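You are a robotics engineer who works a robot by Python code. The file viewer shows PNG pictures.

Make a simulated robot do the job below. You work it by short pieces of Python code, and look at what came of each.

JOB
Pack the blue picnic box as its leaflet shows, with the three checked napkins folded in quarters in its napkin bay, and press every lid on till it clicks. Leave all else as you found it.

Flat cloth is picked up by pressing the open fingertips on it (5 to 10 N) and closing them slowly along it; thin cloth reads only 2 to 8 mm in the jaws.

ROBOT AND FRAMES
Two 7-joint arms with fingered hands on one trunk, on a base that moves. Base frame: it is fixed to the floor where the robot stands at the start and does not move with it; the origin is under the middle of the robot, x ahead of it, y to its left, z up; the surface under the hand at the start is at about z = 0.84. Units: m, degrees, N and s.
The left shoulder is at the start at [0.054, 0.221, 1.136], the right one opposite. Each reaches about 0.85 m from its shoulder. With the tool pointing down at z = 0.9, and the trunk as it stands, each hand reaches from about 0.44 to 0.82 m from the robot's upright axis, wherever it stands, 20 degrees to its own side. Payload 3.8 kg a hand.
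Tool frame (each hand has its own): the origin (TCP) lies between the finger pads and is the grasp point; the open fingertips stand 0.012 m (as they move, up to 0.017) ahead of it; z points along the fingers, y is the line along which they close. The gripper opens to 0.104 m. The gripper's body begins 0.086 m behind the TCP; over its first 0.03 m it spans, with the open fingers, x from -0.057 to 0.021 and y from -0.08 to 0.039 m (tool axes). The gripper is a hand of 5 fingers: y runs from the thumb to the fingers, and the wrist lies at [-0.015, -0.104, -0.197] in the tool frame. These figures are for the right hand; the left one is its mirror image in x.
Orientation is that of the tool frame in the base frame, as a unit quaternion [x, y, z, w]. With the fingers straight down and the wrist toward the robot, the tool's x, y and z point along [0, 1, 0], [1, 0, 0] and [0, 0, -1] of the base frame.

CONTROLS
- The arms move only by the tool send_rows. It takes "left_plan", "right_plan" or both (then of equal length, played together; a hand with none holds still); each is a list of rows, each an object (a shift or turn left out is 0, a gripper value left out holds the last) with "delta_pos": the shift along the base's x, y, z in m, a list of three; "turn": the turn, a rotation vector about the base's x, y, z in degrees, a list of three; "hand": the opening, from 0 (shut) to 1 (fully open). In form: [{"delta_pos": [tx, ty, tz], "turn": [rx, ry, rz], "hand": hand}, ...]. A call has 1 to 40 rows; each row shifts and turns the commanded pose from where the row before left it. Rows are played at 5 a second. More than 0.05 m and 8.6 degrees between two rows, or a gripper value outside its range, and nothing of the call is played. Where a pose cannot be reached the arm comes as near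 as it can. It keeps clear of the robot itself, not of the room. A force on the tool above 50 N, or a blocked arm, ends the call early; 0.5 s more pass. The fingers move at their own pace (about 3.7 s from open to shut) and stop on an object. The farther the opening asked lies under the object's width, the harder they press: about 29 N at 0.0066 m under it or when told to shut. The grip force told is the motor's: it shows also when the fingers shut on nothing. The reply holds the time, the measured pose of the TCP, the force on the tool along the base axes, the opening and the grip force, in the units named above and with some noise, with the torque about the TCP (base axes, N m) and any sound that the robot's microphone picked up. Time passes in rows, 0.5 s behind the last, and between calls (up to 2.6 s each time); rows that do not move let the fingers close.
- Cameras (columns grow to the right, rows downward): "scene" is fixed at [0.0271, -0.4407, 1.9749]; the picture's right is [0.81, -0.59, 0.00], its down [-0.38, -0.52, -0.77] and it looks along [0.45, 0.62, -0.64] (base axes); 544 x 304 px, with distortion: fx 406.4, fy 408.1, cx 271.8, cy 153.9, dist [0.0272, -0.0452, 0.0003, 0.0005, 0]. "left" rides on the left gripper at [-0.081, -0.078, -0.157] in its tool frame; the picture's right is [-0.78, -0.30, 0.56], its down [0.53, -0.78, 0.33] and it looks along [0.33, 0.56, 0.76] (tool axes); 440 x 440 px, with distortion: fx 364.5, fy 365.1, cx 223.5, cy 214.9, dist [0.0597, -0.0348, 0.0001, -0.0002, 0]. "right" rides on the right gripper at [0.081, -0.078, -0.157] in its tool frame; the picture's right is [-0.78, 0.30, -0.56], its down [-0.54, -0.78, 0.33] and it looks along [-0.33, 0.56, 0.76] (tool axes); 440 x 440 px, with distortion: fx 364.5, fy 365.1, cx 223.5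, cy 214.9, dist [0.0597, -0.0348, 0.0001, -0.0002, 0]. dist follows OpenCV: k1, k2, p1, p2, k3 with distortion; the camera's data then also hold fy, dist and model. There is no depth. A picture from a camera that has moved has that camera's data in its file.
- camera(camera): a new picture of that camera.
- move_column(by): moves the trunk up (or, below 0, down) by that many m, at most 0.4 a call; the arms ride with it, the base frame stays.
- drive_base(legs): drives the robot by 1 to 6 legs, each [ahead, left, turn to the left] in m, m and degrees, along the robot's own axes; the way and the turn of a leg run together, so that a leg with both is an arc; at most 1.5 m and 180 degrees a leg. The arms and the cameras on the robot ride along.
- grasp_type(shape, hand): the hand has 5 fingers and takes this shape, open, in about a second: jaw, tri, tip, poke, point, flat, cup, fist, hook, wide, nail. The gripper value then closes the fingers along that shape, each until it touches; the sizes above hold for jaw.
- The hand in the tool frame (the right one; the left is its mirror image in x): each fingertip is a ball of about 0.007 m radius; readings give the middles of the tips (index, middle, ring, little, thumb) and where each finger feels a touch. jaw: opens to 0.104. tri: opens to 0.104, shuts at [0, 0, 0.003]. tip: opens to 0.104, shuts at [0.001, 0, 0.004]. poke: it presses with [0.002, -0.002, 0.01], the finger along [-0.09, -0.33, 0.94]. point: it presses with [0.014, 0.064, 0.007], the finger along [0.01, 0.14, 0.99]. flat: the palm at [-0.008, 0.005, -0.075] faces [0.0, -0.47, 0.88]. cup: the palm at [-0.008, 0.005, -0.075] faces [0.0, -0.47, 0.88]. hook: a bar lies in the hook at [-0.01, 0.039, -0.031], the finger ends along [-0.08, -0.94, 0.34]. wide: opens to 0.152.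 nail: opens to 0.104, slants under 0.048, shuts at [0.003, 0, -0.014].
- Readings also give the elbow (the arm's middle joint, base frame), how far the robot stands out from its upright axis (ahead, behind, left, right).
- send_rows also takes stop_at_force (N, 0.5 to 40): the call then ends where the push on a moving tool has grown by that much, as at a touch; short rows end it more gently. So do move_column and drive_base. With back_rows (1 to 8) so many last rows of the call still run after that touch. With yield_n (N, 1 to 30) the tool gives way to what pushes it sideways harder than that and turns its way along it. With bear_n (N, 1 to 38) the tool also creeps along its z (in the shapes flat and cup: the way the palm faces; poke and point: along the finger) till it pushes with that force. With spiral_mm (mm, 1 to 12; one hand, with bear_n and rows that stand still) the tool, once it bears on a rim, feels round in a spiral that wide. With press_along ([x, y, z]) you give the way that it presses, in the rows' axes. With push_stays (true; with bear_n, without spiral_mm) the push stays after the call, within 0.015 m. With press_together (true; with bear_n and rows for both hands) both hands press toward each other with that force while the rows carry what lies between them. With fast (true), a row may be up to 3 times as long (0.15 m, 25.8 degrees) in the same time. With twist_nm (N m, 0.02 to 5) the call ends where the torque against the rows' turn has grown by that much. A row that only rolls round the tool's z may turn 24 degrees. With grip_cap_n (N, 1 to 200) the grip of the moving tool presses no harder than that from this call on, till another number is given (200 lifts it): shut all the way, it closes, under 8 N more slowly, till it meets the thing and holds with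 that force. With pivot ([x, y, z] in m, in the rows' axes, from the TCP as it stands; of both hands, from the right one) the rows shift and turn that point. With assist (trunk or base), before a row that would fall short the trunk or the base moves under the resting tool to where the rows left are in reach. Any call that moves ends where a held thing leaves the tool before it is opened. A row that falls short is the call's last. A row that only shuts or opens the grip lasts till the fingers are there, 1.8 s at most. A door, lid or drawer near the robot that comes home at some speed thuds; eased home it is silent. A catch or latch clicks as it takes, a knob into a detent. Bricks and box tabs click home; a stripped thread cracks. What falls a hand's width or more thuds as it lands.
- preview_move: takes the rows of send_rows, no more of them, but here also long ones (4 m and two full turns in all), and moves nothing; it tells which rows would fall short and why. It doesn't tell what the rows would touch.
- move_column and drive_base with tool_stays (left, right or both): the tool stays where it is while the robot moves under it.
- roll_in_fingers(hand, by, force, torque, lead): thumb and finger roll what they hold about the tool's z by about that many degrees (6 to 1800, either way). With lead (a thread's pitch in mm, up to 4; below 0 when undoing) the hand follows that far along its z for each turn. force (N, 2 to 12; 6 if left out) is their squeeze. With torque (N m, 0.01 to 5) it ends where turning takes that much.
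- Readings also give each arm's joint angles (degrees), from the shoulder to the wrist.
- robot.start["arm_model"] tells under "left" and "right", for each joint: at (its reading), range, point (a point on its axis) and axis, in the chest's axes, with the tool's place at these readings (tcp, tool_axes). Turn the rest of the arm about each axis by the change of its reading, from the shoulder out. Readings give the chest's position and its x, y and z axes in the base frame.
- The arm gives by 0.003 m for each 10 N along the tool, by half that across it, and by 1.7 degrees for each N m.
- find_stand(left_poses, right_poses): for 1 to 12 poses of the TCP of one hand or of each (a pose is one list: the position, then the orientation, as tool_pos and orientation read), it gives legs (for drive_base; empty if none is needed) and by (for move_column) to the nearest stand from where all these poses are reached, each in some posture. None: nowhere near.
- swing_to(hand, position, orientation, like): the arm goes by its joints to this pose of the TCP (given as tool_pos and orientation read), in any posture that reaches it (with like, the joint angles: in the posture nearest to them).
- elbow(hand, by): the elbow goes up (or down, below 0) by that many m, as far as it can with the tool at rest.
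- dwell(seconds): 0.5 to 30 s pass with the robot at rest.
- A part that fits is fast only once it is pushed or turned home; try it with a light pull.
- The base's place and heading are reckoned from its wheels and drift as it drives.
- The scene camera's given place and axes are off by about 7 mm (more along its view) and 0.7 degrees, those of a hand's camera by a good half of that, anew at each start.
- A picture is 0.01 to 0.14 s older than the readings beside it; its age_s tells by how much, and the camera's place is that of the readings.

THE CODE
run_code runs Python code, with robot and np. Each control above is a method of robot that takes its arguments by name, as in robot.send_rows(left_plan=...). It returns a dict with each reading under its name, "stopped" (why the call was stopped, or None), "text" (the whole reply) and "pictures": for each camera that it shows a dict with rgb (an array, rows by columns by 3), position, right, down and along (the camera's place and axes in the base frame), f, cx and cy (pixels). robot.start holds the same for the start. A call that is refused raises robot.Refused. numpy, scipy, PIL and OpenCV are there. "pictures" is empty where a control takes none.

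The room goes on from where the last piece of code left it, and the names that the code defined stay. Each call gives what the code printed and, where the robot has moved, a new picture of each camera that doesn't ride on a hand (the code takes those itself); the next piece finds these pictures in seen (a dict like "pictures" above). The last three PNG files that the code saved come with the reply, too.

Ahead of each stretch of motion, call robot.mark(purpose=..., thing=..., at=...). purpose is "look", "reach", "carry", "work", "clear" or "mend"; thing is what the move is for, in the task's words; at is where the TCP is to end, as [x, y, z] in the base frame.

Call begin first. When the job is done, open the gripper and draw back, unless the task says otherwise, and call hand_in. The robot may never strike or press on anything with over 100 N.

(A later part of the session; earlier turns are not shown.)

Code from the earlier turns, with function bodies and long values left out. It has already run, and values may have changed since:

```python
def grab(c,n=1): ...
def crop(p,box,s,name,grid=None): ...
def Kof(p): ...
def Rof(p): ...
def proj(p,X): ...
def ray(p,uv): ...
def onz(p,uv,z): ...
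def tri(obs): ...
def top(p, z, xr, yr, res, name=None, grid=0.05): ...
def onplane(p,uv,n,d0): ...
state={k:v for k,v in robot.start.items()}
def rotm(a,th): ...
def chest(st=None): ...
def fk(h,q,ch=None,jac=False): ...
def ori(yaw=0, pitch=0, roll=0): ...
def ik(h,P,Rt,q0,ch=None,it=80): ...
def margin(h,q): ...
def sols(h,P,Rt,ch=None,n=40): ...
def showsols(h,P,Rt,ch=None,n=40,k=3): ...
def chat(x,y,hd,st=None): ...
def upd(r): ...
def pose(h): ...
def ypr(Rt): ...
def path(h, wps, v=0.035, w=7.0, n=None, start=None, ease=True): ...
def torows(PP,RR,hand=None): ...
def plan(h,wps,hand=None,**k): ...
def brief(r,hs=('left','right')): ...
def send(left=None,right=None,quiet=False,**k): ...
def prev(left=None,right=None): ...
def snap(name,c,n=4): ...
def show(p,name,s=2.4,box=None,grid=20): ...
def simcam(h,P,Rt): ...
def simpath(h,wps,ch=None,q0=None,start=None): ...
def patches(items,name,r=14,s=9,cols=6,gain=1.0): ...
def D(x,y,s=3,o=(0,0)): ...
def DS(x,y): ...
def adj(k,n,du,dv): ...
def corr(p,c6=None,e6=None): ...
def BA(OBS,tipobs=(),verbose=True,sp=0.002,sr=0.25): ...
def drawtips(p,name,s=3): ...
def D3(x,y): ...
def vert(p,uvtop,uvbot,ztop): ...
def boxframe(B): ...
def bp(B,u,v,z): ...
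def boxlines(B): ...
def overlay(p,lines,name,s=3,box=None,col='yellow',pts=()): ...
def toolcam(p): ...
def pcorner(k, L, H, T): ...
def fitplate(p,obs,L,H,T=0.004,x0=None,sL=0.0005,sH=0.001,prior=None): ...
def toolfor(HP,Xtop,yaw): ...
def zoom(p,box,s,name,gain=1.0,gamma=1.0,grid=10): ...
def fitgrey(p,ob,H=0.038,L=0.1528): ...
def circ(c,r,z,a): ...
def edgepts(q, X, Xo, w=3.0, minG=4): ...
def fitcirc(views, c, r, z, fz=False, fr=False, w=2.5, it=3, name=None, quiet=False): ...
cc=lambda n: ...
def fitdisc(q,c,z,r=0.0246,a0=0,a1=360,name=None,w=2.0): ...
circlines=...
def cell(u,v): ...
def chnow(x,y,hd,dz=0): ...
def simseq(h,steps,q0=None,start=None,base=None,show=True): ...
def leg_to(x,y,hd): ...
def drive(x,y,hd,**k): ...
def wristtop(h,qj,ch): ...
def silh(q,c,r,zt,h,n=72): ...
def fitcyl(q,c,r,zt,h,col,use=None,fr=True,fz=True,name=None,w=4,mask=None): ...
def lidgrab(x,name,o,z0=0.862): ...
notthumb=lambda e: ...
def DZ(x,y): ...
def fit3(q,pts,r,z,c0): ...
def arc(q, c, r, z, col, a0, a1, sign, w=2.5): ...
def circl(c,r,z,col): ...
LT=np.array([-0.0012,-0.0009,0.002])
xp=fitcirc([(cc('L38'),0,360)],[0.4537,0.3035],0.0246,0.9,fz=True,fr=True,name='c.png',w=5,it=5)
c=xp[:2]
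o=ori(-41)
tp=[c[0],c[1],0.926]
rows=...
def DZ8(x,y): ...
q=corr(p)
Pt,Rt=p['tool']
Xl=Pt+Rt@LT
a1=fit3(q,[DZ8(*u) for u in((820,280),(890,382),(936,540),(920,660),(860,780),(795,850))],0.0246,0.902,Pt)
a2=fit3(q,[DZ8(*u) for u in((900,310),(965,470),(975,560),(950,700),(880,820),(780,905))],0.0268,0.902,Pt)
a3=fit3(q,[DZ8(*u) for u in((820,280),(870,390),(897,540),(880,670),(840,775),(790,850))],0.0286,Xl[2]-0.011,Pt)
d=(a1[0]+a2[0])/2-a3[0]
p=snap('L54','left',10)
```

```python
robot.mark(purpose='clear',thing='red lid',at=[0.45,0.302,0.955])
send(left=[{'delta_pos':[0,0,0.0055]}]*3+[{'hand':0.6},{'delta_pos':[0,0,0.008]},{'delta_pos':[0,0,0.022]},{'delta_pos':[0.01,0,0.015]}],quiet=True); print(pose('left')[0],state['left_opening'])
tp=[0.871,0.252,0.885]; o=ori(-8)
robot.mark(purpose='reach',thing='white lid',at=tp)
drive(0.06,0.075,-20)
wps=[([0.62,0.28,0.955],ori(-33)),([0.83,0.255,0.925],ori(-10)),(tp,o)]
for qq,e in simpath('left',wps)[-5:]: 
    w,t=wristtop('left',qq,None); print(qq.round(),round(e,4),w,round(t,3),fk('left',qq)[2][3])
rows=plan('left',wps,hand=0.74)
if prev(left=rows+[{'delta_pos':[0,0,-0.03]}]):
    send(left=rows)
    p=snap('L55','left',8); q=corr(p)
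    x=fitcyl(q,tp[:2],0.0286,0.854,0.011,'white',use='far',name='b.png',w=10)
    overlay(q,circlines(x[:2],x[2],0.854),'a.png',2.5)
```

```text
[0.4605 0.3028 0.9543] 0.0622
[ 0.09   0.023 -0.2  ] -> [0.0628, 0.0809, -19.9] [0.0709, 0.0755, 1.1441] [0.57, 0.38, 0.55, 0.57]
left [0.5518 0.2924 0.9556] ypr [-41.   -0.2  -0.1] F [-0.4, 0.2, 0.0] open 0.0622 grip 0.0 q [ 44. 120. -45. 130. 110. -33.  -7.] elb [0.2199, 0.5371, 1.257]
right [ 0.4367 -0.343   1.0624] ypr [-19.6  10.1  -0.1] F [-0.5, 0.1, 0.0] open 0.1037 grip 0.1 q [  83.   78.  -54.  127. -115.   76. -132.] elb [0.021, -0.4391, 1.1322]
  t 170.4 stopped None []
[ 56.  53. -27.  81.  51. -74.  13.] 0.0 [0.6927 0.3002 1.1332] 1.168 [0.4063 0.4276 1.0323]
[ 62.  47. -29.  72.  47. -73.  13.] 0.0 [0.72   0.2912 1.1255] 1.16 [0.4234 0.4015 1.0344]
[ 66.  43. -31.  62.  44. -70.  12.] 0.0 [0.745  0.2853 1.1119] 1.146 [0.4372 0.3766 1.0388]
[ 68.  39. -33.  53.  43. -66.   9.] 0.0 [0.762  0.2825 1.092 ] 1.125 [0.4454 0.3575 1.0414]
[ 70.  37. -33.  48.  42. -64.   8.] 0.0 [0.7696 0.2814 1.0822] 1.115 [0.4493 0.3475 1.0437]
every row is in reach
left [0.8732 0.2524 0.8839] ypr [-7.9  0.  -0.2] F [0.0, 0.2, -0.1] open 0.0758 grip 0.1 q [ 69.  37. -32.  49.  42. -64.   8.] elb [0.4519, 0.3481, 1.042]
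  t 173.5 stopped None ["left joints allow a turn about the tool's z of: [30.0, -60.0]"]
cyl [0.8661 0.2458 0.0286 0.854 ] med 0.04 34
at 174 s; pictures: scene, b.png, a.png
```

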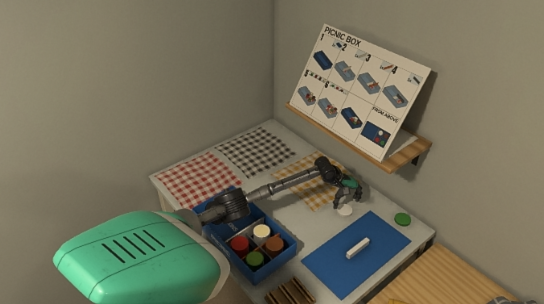

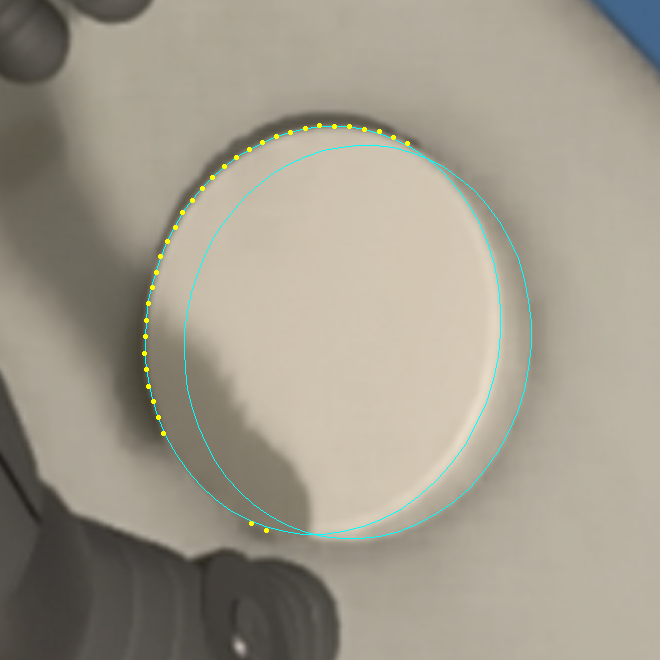

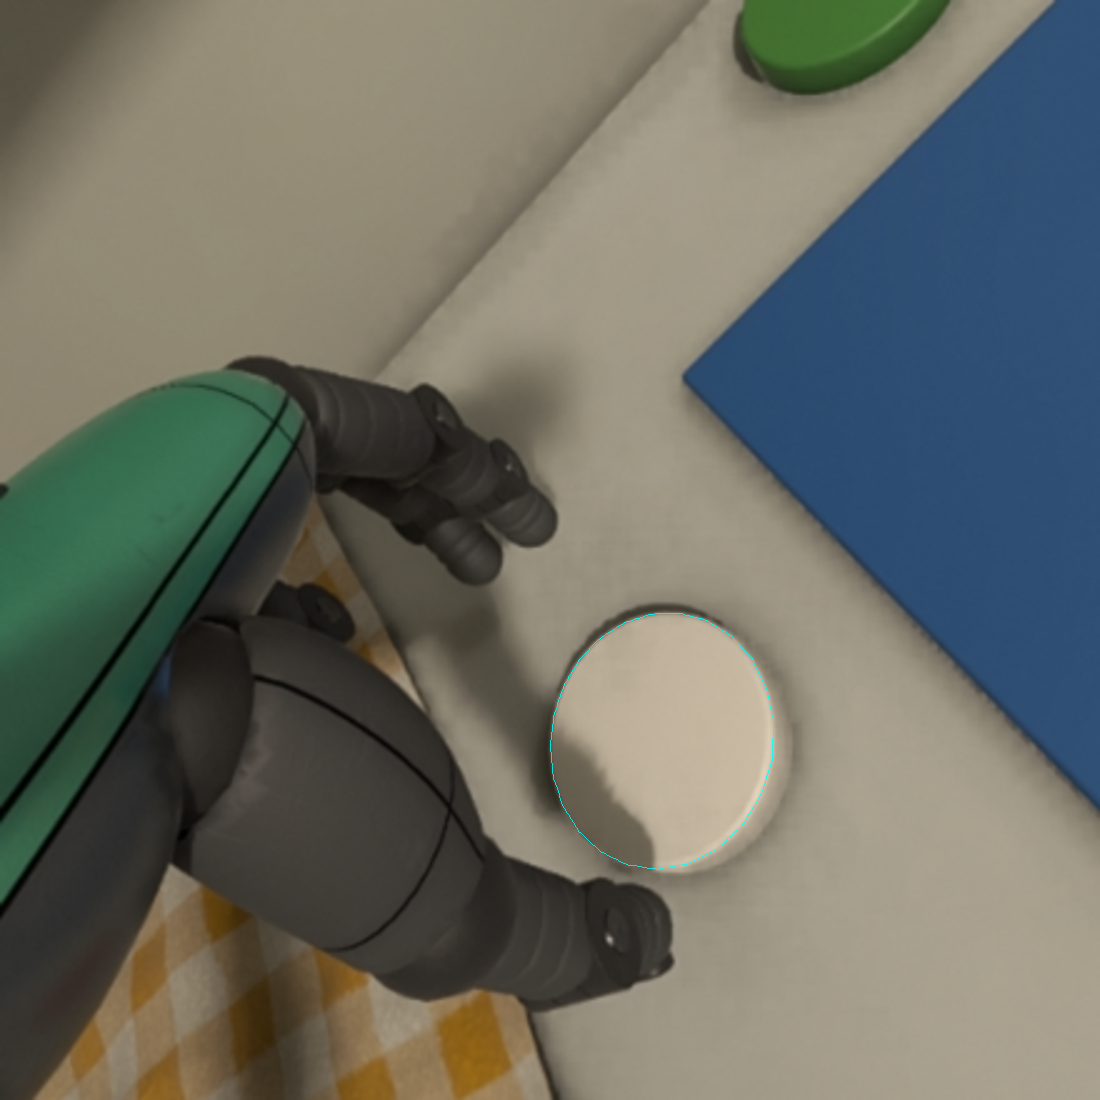

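```python
lidgrab([0.8665,0.246],'white lid',o,z0=0.864)
Pt,_=pose('left')
c=[0.538,0.309]; o=ori(-44); tp=[c[0],c[1],0.926]
robot.mark(purpose='carry',thing='white lid',at=[c[0],c[1],0.91])
rows=plan('left',[([Pt[0]-0.004,Pt[1],0.878],ori(-8)),([0.76,0.265,0.94],ori(-18)),([0.64,0.29,0.955],ori(-33)),([c[0]+0.015,c[1]-0.003,0.948],ori(-43)),(tp,o)],v=0.028)
if 0.046<state['left_opening']<0.056 and prev(left=rows):
    send(left=rows)
    p=snap('L56','left',10); zoom(p,(170,215,330,380),8,'a.png',1.0,1.1)
```

```text
left [0.8667 0.2457 0.8565] ypr [-8.4 -0.2 -0. ] F [-0.2, 0.3, 0.1] open 0.0762 grip 0.1 q [ 66.  37. -32.  51.  41. -62.  10.] elb [0.446, 0.3501, 1.027]
  t 176.5 stopped None ["left joints allow a turn about the tool's z of: [30.0, -60.0]", 'a touch in row 5; it went on from row 6']
left [0.8667 0.2456 0.8568] ypr [-8.4 -0.1 -0.1] F [0.0, 0.1, 0.4] open 0.0505 grip 9.5 q [ 66.  37. -32.  51.  41. -62.  10.] elb [0.446, 0.3501, 1.027]
  t 178.4 stopped None ['left_mean force: [-0.21, 0.25, 0.17]', 'left_touch: [[-0.0065, 0.0269, 0.0037], [0.0065, 0.0268, 0.0041], -, -, [-0.0003, -0.0305, 0.0039]]', 'right_mean force: [-0.69, 0.06, -0.14]', "left joints allow a turn about the tool's z of: [30.0, -60.0]"]
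every row is in reach
left [0.5383 0.3093 0.926 ] ypr [-43.8   0.1   0.2] F [-0.2, 0.1, -0.2] open 0.0503 grip 9.7 q [-18.  48.  44. 131.  75. -84. -13.] elb [0.206, 0.509, 0.9692]
  t 182.2 stopped None ['left_touch: [[-0.0065, 0.0275, 0.0038], [0.007, 0.0277, 0.0038], -, -, [-0.0002, -0.0298, 0.0042]]', "left joints allow a turn about the tool's z of: [120.0, -50.0]"]
at 182 s; pictures: scene, a.png
```

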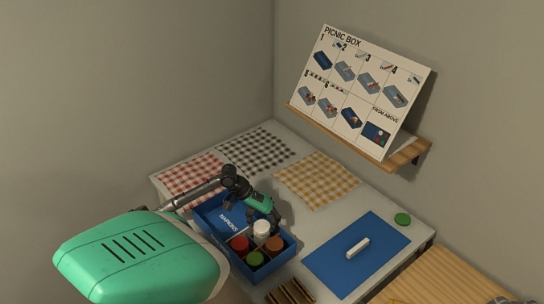

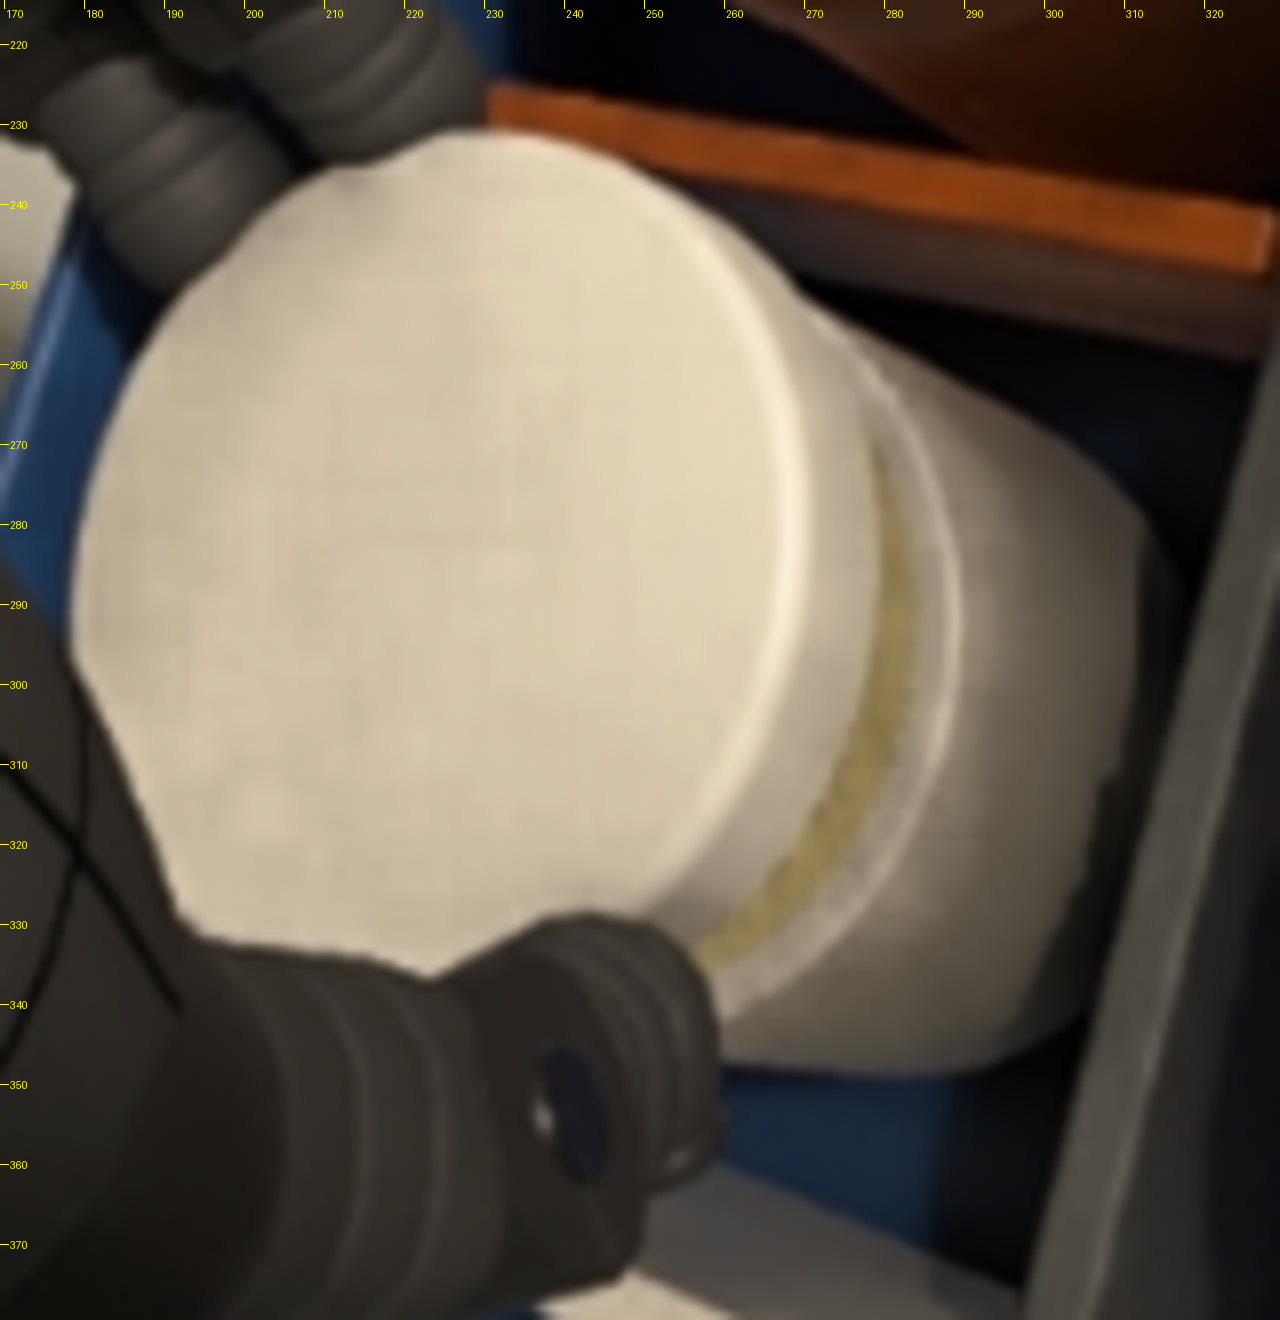

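```python
q=corr(p); Pt,Rt=p['tool']; Xl=Pt+Rt@np.array([0,0,0.001])
a1=fit3(q,[DZ8(*u) for u in((868,425),(905,530),(917,620),(895,730),(850,830),(780,920),(715,970))],0.0246,0.901,Pt)
a2=fit3(q,[DZ8(*u) for u in((820,320),(900,430),(955,620),(925,770),(860,890),(770,985))],0.0268,0.901,Pt)
a3=fit3(q,[DZ8(*u) for u in((800,292),(865,430),(880,560),(865,690),(820,800),(750,890))],0.0286,Xl[2]-0.011,Pt)
print(Xl,a1,a2,a3)
d=(a1[0]+a2[0])/2-a3[0]+[-0.0005,0]; print(d)
if np.linalg.norm(d)<0.006:
    send(left=[{'delta_pos':[d[0],d[1],-0.003]}]+[{'delta_pos':[0,0,-0.003]}]*6,stop_at_force=4)
    p=snap('L57','left',10); zoom(p,(170,215,330,380),7,'b.png',1.0,1.1)
```

```text
[0.5383 0.3093 0.925 ] (array([0.5363, 0.3121]), np.float64(0.00036128784800746813)) (array([0.5357, 0.3123]), np.float64(0.0003816370716586935)) (array([0.5369, 0.3108]), np.float64(0.00023038031900721526))
[-0.0014  0.0015]
left [0.5365 0.3109 0.9128] ypr [-43.8   0.    0.1] F [-0.1, 0.2, 1.1] open 0.0502 grip 9.5 q [-19.  47.  44. 131.  74. -83. -14.] elb [0.1979, 0.506, 0.9649]
  t 184.1 stopped stopped in row 7 (left hand): the force on the tool changed by as much as was asked; the commanded pose now lies on the row's line, as far along as the tool got ['left_touch: [[-0.0073, 0.0264, 0.0047], [0.0066, 0.0267, 0.0044], -, -, [0.0001, -0.0301, 0.0051]]', "left joints allow a turn about the tool's z of: [180.0, -100.0]", "stopped in row 7 (left hand): the force on the tool changed by as much as was asked; the commanded pose now lies on the row's line, as far along as the tool got"]
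at 184 s; pictures: scene, b.png
```

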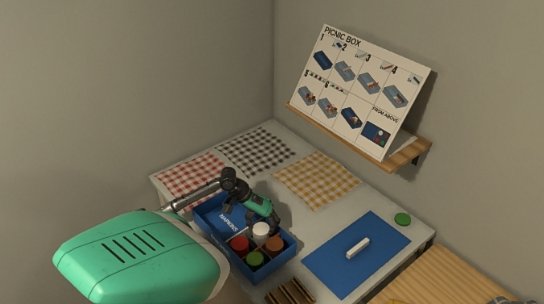

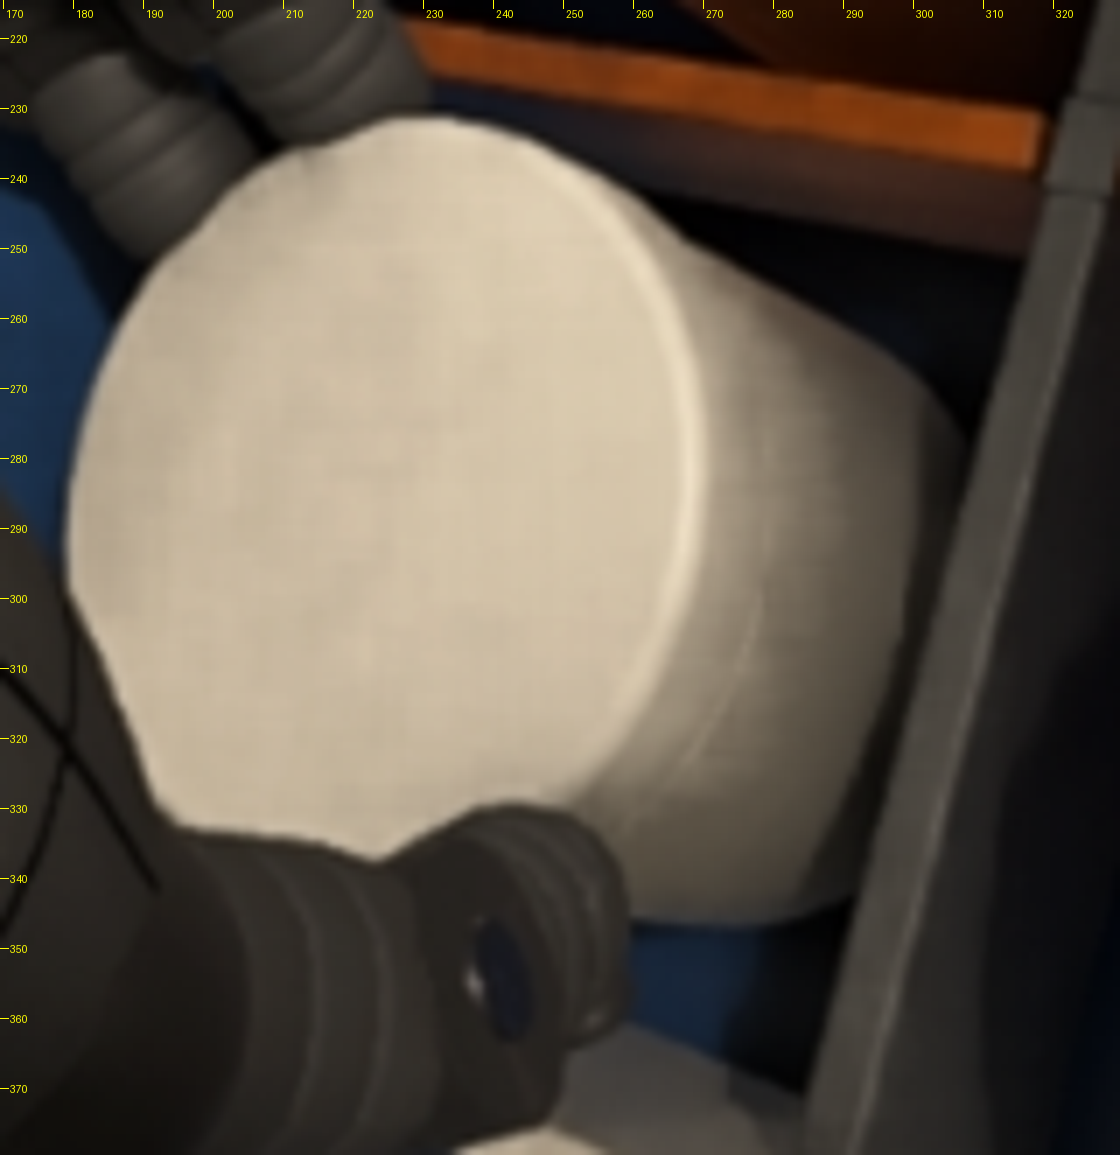

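```python
robot.mark(purpose='work',thing='white lid',at=[0.536,0.311,0.908])
r=send(left=[{'delta_pos':[-0.0006,0.0003,0.0005],'hand':0.0},{}]+[{'delta_pos':[0,0,-0.0025]}]*8,grip_cap_n=27,stop_at_force=36)
p=snap('L58','left',10); zoom(p,(170,215,330,380),5,'b.png',1.0,1.0)
for Bs in ([0.13,0.12,-48],[0.14,0.13,-42]):
  print(Bs)
  simseq('left',[('go',[([0.536,0.311,0.955],ori(-44)),([0.62,0.29,0.96],ori(-30)),([0.80,0.2,0.94],ori(-10))]),('stay',Bs),('go',[([0.93,0.11,0.89],ori(-5)),([1.008,0.09,0.88],ori(-3))]),('go',[([1.008,0.09,0.856],None)]),
   ('go',[([0.95,0.11,0.885],None),([0.80,0.2,0.95],ori(-10))]),('ride',[-0.03,0.09,-20]),('go',[([0.458,0.23,0.95],ori(-35)),([0.458,0.23,0.91],None)])])
```

```text
left [0.5365 0.3105 0.9069] ypr [-43.8   0.8   0.8] F [0.2, 0.0, 29.0] open 0.0442 grip 27.0 q [-20.  46.  43. 131.  72. -81. -16.] elb [0.1931, 0.5039, 0.962]
  t 186.5 stopped None ['left_touch: [[-0.0071, 0.026, 0.0036], [0.0079, 0.0248, 0.0027], -, -, [0.0, -0.0296, 0.003]]', "left joints allow a turn about the tool's z of: [180.0, -100.0]", 'heard: snap']
[0.13, 0.12, -48]
go [0.8  0.2  0.94] yaw [-10.  -0.   0.] q [-42. 136.  29.  82.  98. -35.  43.] m 11 err 0.0001 elb [0.43 0.39 1.25] wr [0.7   0.233 1.137]
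stay [0.8  0.2  0.94] yaw [-10.  -0.   0.] q [ 32. 129. -48. 119.  76. -34.  65.] m 18 err 0.0001 elb [0.48 0.42 1.3 ] wr [0.7   0.233 1.137]
go [1.008 0.09  0.88 ] yaw [-3. -0.  0.] q [ 61.  52. -24.  51.  34. -67.  29.] m 48 err 0.0002 elb [0.61 0.25 1.04] wr [0.904 0.11  1.077]
go [1.008 0.09  0.856] yaw [-3. -0.  0.] q [ 59.  51. -24.  49.  34. -64.  30.] m 47 err 0.0001 elb [0.61 0.25 1.03] wr [0.904 0.11  1.053]
go [0.8  0.2  0.95] yaw [-10.  -0.   0.] q [-18.  55.  50. 119.  47. -89.  33.] m 25 err 0.0001 elb [0.49 0.43 0.99] wr [0.7   0.233 1.147]
ride [0.524 0.475 0.95 ] yaw [18.  0.  0.] q [-18.  55.  50. 119.  47. -89.  33.] m 25 err 0 elb [0.14 0.53 0.99] wr [0.42  0.457 1.147]
go [0.458 0.23  0.91 ] yaw [-35.  -0.   0.] q [-15.  64.  26. 137.  62. -72.  19.] m 7 err 0.0 elb [0.17 0.54 1.02] wr [0.381 0.302 1.107]
[0.14, 0.13, -42]
go [0.8  0.2  0.94] yaw [-10.  -0.   0.] q [-42. 136.  29.  82.  98. -35.  43.] m 11 err 0.0001 elb [0.43 0.39 1.25] wr [0.7   0.233 1.137]
stay [0.8  0.2  0.94] yaw [-10.  -0.   0.] q [ 23. 120. -32. 118.  73. -42.  67.] m 26 err 0.0 elb [0.5  0.46 1.27] wr [0.7   0.233 1.137]
go [1.008 0.09  0.88 ] yaw [-3. -0.  0.] q [-66. 136.  37.  46. 103. -39.  44.] m 0 err 0.0001 elb [0.62 0.25 1.17] wr [0.904 0.11  1.077]
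go [1.008 0.09  0.856] yaw [-3. -0.  0.] q [-66. 141.  23.  44. 118. -33.  41.] m 0 err 0.0002 elb [0.62 0.23 1.17] wr [0.904 0.11  1.053]
go [0.8  0.2  0.95] yaw [-10.  -0.   0.] q [  4. 144. -30. 118.  85. -19.  74.] m 3 err 0.0001 elb [0.49 0.36 1.36] wr [0.7   0.233 1.147]
ride [0.556 0.402 0.95 ] yaw [12.  0.  0.] q [  4. 144. -30. 118.  85. -19.  74.] m 3 err 0 elb [0.2  0.44 1.36] wr [0.45  0.395 1.147]
go [0.458 0.23  0.91 ] yaw [-35.  -0.   0.] q [  8. 132. -20. 137.  68. -15.  54.] m 7 err 0.0002 elb [0.21 0.48 1.32] wr [0.381 0.302 1.107]
at 186 s; pictures: scene, b.png
```

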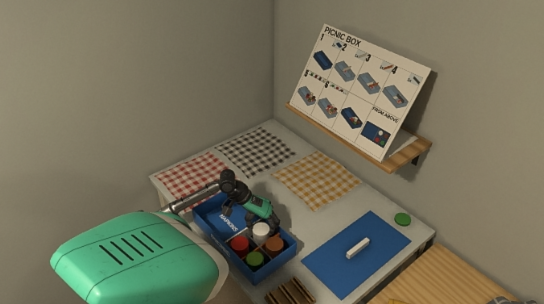

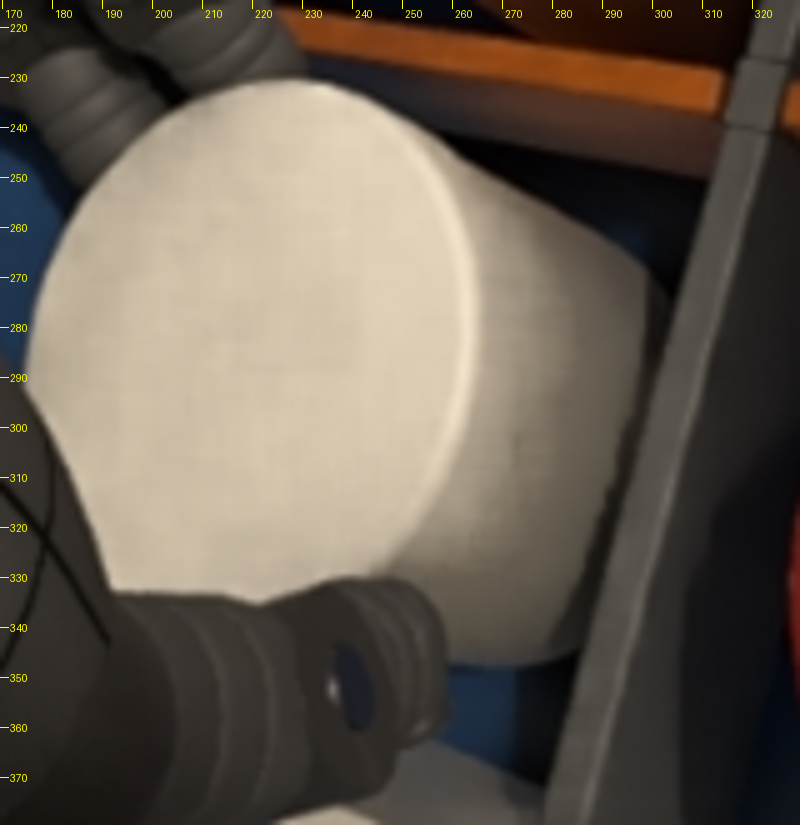

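```python
robot.mark(purpose='clear',thing='white lid',at=[0.56,0.32,0.975])
send(left=[{'delta_pos':[0,0,0.0055]}]*3+[{'hand':0.6},{'delta_pos':[0,0,0.008]},{'delta_pos':[0,0,0.022]},{'delta_pos':[0.015,0.004,0.025],'turn':[0,0,7],'hand':0.72},{'delta_pos':[0.025,0.008,0.01],'turn':[0,0,8]},{'delta_pos':[0.015,0.006,0.0],'turn':[0,0,5]}])
for Bs in ([0.13,0.12,-48],):
  simseq('left',[('ride',Bs),('go',[([0.80,0.1,0.94],ori(-25)),([0.93,0.095,0.89],ori(-5)),([1.008,0.09,0.88],ori(-3))]),('go',[([1.008,0.09,0.856],None)]),
   ('go',[([0.95,0.10,0.885],None),([0.82,0.1,0.95],ori(-20))]),('ride',[-0.03,0.09,-20]),('go',[([0.458,0.23,0.95],ori(-35)),([0.458,0.23,0.91],None)])])
```

```text
left [0.5911 0.3294 0.974 ] ypr [-24.   -0.1  -0.2] F [-0.3, 0.0, 0.2] open 0.0719 grip 0.0 q [-10.  59.  42. 125.  69. -85.   9.] elb [0.2529, 0.5242, 1.007]
  t 189.5 stopped None ["left joints allow a turn about the tool's z of: [70.0, -170.0]"]
ride [0.718 0.087 0.97 ] yaw [-52.  -0.  -0.] q [-10.  59.  42. 125.  69. -85.   9.] m 19 err 0 elb [0.51 0.42 1.  ] wr [0.667 0.179 1.167]
go [1.008 0.09  0.88 ] yaw [-3. -0.  0.] q [ 61.  52. -24.  51.  34. -67.  29.] m 48 err 0.0001 elb [0.61 0.25 1.04] wr [0.904 0.11  1.077]
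go [1.008 0.09  0.856] yaw [-3. -0.  0.] q [ 59.  51. -24.  49.  33. -64.  30.] m 47 err 0.0001 elb [0.61 0.25 1.03] wr [0.904 0.11  1.053]
go [0.82 0.1  0.95] yaw [-20.  -0.   0.] q [ -3.  71.  26. 111.  53. -80.  39.] m 33 err 0.0001 elb [0.55 0.41 1.05] wr [0.727 0.15  1.147]
ride [0.589 0.396 0.95 ] yaw [ 8.  0. -0.] q [ -3.  71.  26. 111.  53. -80.  39.] m 33 err 0 elb [0.2  0.54 1.05] wr [0.483 0.397 1.147]
go [0.458 0.23  0.91 ] yaw [-35.  -0.   0.] q [-12.  62.  24. 137.  61. -74.  18.] m 7 err 0.0001 elb [0.17 0.53 1.01] wr [0.381 0.302 1.107]
at 189 s; pictures: scene
```

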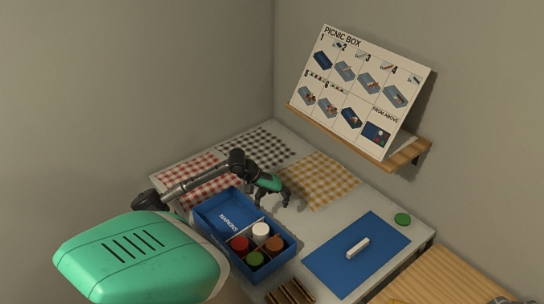

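```python
robot.mark(purpose='reach',thing='green lid',at=[1.0,0.09,0.856])
r=drive(0.13,0.12,-48)
p=snap('L59','left',6); zoom(p,(0,0,440,440),2.5,'a.png',1.0,0.9,20)
```

```text
[  0.034   0.07  -28.1  ] -> [0.126, 0.1197, -48.6] [0.1366, 0.1093, 1.1447] [0.57, 0.37, 0.55, 0.57]
left [0.7122 0.0805 0.9735] ypr [-53.2  -0.1  -0.1] F [0.0, 0.1, 0.1] open 0.0719 grip 0.1 q [-10.  59.  42. 125.  69. -85.   9.] elb [0.5101, 0.4148, 1.0069]
right [ 0.2535 -0.4341  1.0609] ypr [-48.6   9.8  -0.1] F [-0.6, 0.2, -0.1] open 0.1037 grip 0.1 q [  83.   78.  -54.  127. -115.   76. -132.] elb [-0.159, -0.3151, 1.1319]
  t 191.7 stopped None []
at 192 s; pictures: scene, a.png
```

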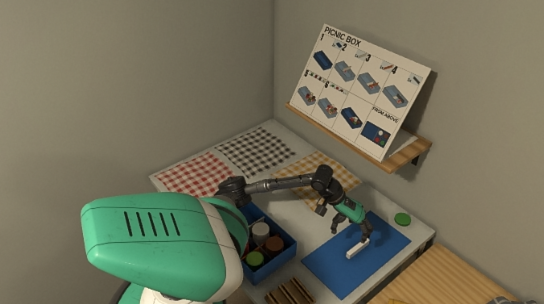

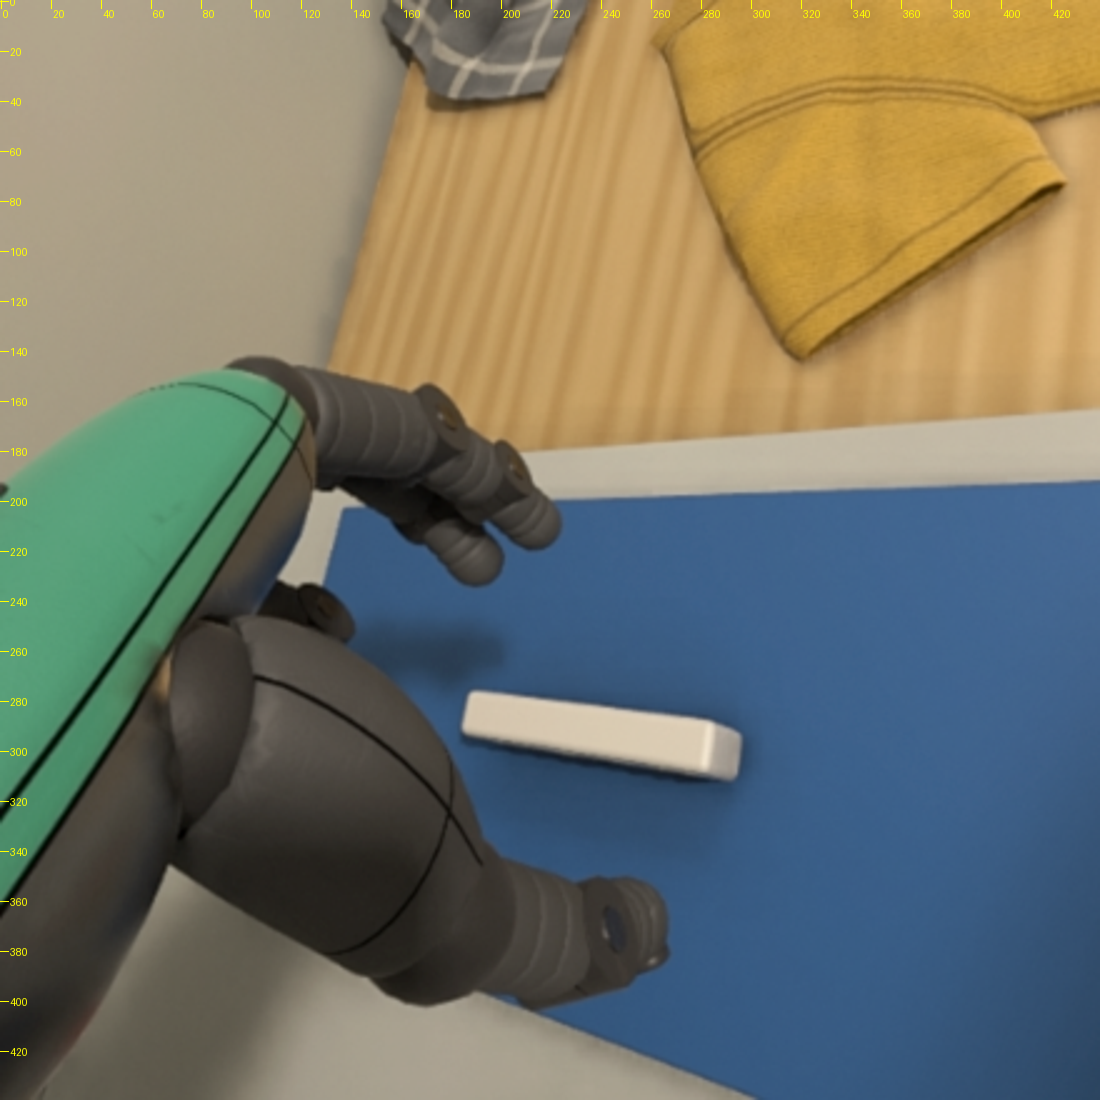

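```python
q=corr(p); print(onz(q,[D(342,508,2.5),D(743,733,2.5),D(736,781,2.5)],0.849))
tp=[0.985,0.082,0.876]; o=ori(-5)
wps=[([0.80,0.082,0.935],ori(-28)),([0.90,0.082,0.897],ori(-9)),(tp,o)]
for qq,e in simpath('left',wps)[-7:]: 
    w,t=wristtop('left',qq,None); print(qq.round(),round(e,4),w,round(t,3),fk('left',qq)[2][3])
rows=plan('left',wps,hand=0.68,v=0.03)
if prev(left=rows+[{'delta_pos':[0.025,0,-0.02]}]):
    send(left=rows)
    p=snap('L60','left',8); q=corr(p)
    x=fitcyl(q,[1.005,0.078],0.0286,0.854,0.011,'green',name='b.png',w=16)
    overlay(q,circlines(x[:2],x[2],0.854),'a.png',2.5)
```

```text
[[ 0.9542 -0.0031  0.849 ]
 [ 0.7245  0.0693  0.849 ]
 [ 0.724   0.0845  0.849 ]]
[ -0.  74.  17. 106.  53. -72.  39.] 0.0 [0.7385 0.1349 1.1198] 1.161 [0.5517 0.3996 1.0611]
[ 14.  79.  -2.  99.  54. -68.  46.] 0.0001 [0.7637 0.1258 1.1079] 1.151 [0.5666 0.3885 1.0847]
[ 28.  72. -12.  91.  47. -71.  45.] 0.0 [0.7907 0.1162 1.0971] 1.14 [0.5753 0.3622 1.0576]
[ 37.  66. -16.  82.  43. -72.  42.] 0.0001 [0.8192 0.1114 1.0883] 1.13 [0.5825 0.3354 1.041 ]
[ 45.  61. -19.  72.  39. -71.  37.] 0.0 [0.8489 0.1089 1.0804] 1.121 [0.5901 0.307  1.0335]
[ 51.  57. -21.  63.  37. -69.  33.] 0.0 [0.8715 0.1069 1.0753] 1.116 [0.5964 0.2828 1.0333]
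[ 54.  55. -22.  58.  36. -67.  32.] 0.0 [0.8822 0.106  1.0731] 1.113 [0.5994 0.2704 1.0351]
every row is in reach
left [0.9842 0.0824 0.8771] ypr [-4.9  0.2  0. ] F [0.0, 0.0, -0.1] open 0.069 grip 0.1 q [ 53.  55. -21.  59.  35. -68.  31.] elb [0.5979, 0.271, 1.033]
  t 194.8 stopped None ["left joints allow a turn about the tool's z of: [50.0, -50.0]"]
cyl [1.0058 0.0793 0.0286 0.854 ] med 1.06 64
at 195 s; pictures: scene, b.png, a.png
```

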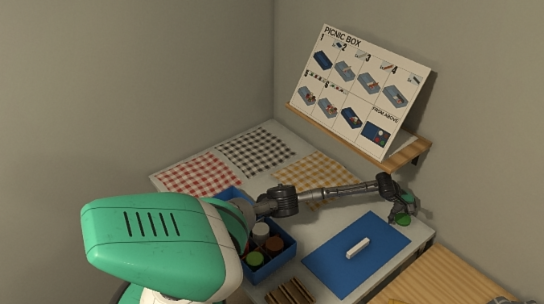

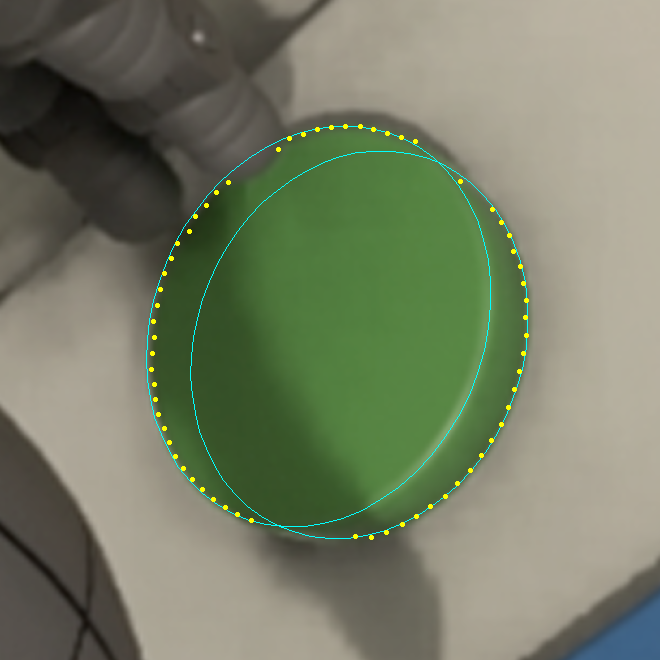

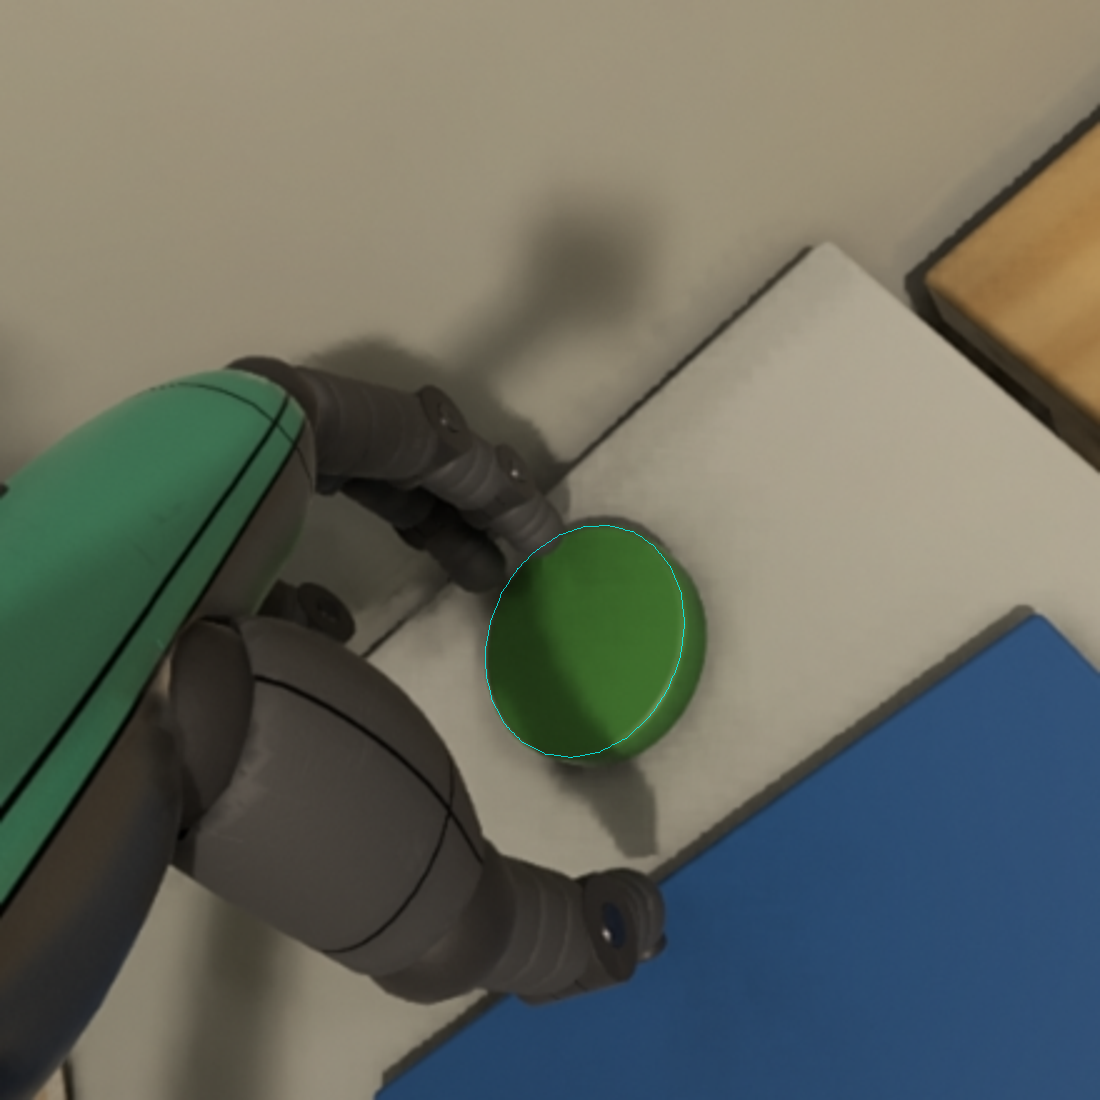

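```python
print('table edge',onz(q,[D(810,250,2.5),D(575,466,2.5),D(370,657,2.5)],0.843),'box lid edge',onz(q,[D(1036,613,2.5),D(670,885,2.5),D(378,1098,2.5)],0.849))
x=fitcyl(q,x[:2],0.0286,0.853,0.011,'green',fz=False,w=3)
```

```text
table edge [[ 1.0624 -0.0192  0.843 ]
 [ 1.0573  0.0628  0.843 ]
 [ 1.0511  0.1482  0.843 ]] box lid edge [[ 0.9536 -0.0034  0.849 ]
 [ 0.9472  0.0866  0.849 ]
 [ 0.9425  0.1766  0.849 ]]
cyl [1.0071 0.0801 0.0286 0.8515] med 0.69 68
at 195 s; pictures: none, as the robot has not moved
```

```python
o=ori(0); robot.mark(purpose='reach',thing='green lid',at=[1.0045,0.08,0.856])
r=send(left=plan('left',[([1.002,0.0803,0.872],o),([1.0043,0.080,0.865],o)],v=0.006,w=2,ease=False),stop_at_force=3)
if not r['stopped']:
    r=send(left=[{'delta_pos':[0,0,-0.003]}]*5+[{'delta_pos':[0,0,0.0008]}],stop_at_force=2.5,back_rows=1)
    p=snap('L61','left',4); zoom(p,(0,0,440,440),2.5,'a.png',1.1,0.8,20)
    if state['left_tool_pos'][2]<0.859: 
        send(left=[{'hand':0.0}],grip_cap_n=10)
        p=snap('L62','left',4); zoom(p,(170,215,330,380),5,'b.png',1.1,0.7)
```

```text
left [1.0042 0.079  0.865 ] ypr [-0.2  0.2 -0.1] F [-3.1, 0.3, 1.2] open 0.0683 grip 0.0 q [ 60.  50. -23.  48.  29. -65.  32.] elb [0.6041, 0.238, 1.0381]
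  t 196.8 stopped stopped in row 5 (left hand): the force on the tool changed by as much as was asked; the commanded pose now lies on the row's line, as far along as the tool got ['left_touch: [-, [0.0088, 0.0672, -0.038], -, -, -]', "left joints allow a turn about the tool's z of: [40.0, -40.0]", "stopped in row 5 (left hand): the force on the tool changed by as much as was asked; the commanded pose now lies on the row's line, as far along as the tool got"]
at 197 s; pictures: scene
```

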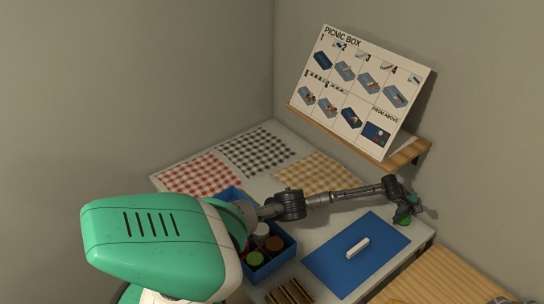

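```python
import inspect
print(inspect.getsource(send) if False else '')
p=snap('g1','left',1) if True else None
print(state.keys() if hasattr(state,'keys') else state)
print(pose('left'))
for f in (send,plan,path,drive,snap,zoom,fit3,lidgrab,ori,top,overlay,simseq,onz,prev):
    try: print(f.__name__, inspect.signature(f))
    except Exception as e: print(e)
```

```text
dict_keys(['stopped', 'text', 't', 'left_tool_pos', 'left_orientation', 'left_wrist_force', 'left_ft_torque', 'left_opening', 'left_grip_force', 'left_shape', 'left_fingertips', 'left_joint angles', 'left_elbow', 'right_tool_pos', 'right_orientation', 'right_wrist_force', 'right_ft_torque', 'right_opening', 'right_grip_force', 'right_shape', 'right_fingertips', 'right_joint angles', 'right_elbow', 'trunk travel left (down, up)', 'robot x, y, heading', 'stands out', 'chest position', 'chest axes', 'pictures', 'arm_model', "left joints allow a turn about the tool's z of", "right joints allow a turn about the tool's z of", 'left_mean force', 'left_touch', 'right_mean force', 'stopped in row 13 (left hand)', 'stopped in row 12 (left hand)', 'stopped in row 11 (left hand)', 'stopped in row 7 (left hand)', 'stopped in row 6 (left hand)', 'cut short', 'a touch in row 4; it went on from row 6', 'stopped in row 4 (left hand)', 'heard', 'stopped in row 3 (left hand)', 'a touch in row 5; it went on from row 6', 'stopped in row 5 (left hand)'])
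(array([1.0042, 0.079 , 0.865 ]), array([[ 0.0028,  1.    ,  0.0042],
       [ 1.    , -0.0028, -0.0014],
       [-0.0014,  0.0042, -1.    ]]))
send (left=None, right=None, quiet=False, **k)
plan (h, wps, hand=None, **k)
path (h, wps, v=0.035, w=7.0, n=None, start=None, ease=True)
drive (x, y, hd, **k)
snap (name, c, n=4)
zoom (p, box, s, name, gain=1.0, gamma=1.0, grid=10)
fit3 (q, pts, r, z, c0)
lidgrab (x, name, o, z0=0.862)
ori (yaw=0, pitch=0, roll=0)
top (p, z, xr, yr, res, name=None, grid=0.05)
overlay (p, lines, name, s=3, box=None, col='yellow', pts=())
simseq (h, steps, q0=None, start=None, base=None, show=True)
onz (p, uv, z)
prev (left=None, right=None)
at 197 s; pictures: none, as the robot has not moved
```

```python
print(state['text'])
import dis
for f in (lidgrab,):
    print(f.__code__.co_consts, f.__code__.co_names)
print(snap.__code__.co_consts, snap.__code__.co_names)
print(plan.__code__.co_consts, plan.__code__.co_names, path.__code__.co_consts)
from PIL import Image
p=snap('L61','left')
Image.fromarray(np.clip(p['rgb'],0,255).astype('uint8')).resize((1100,1100),Image.LANCZOS).save('a.png')
```

```text
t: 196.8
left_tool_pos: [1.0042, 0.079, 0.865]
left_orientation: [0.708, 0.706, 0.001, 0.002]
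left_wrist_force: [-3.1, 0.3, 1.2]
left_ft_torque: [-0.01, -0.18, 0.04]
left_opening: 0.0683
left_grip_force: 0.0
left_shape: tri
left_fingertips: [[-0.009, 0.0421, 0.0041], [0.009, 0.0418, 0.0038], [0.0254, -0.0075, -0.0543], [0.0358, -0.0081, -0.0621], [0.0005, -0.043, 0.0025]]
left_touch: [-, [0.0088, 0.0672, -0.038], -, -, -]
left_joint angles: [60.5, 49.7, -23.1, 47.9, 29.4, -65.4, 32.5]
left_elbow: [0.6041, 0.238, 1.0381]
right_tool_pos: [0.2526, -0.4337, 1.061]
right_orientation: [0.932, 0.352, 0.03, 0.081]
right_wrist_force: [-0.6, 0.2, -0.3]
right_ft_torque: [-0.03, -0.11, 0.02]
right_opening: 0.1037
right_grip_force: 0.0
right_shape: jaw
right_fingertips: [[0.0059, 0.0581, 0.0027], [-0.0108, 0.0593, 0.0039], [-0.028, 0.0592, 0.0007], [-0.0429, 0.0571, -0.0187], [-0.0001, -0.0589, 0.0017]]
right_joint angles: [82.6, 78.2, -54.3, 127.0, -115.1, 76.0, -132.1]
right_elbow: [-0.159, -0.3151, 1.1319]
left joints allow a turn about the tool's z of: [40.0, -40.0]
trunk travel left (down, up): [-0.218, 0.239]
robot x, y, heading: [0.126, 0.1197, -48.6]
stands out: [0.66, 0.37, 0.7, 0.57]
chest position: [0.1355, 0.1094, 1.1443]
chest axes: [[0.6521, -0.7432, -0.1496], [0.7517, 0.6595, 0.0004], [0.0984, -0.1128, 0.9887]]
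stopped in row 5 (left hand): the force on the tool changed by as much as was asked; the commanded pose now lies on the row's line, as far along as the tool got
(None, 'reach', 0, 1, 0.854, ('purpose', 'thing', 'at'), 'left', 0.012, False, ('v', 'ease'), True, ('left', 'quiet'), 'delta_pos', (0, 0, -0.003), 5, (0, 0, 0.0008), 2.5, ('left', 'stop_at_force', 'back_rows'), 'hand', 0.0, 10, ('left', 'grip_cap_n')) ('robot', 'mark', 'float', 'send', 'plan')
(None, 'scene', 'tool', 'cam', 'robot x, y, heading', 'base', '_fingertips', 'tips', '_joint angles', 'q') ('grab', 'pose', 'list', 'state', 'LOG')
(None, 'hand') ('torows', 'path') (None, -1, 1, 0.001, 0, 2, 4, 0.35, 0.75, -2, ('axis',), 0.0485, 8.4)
at 197 s; pictures: a.png
```

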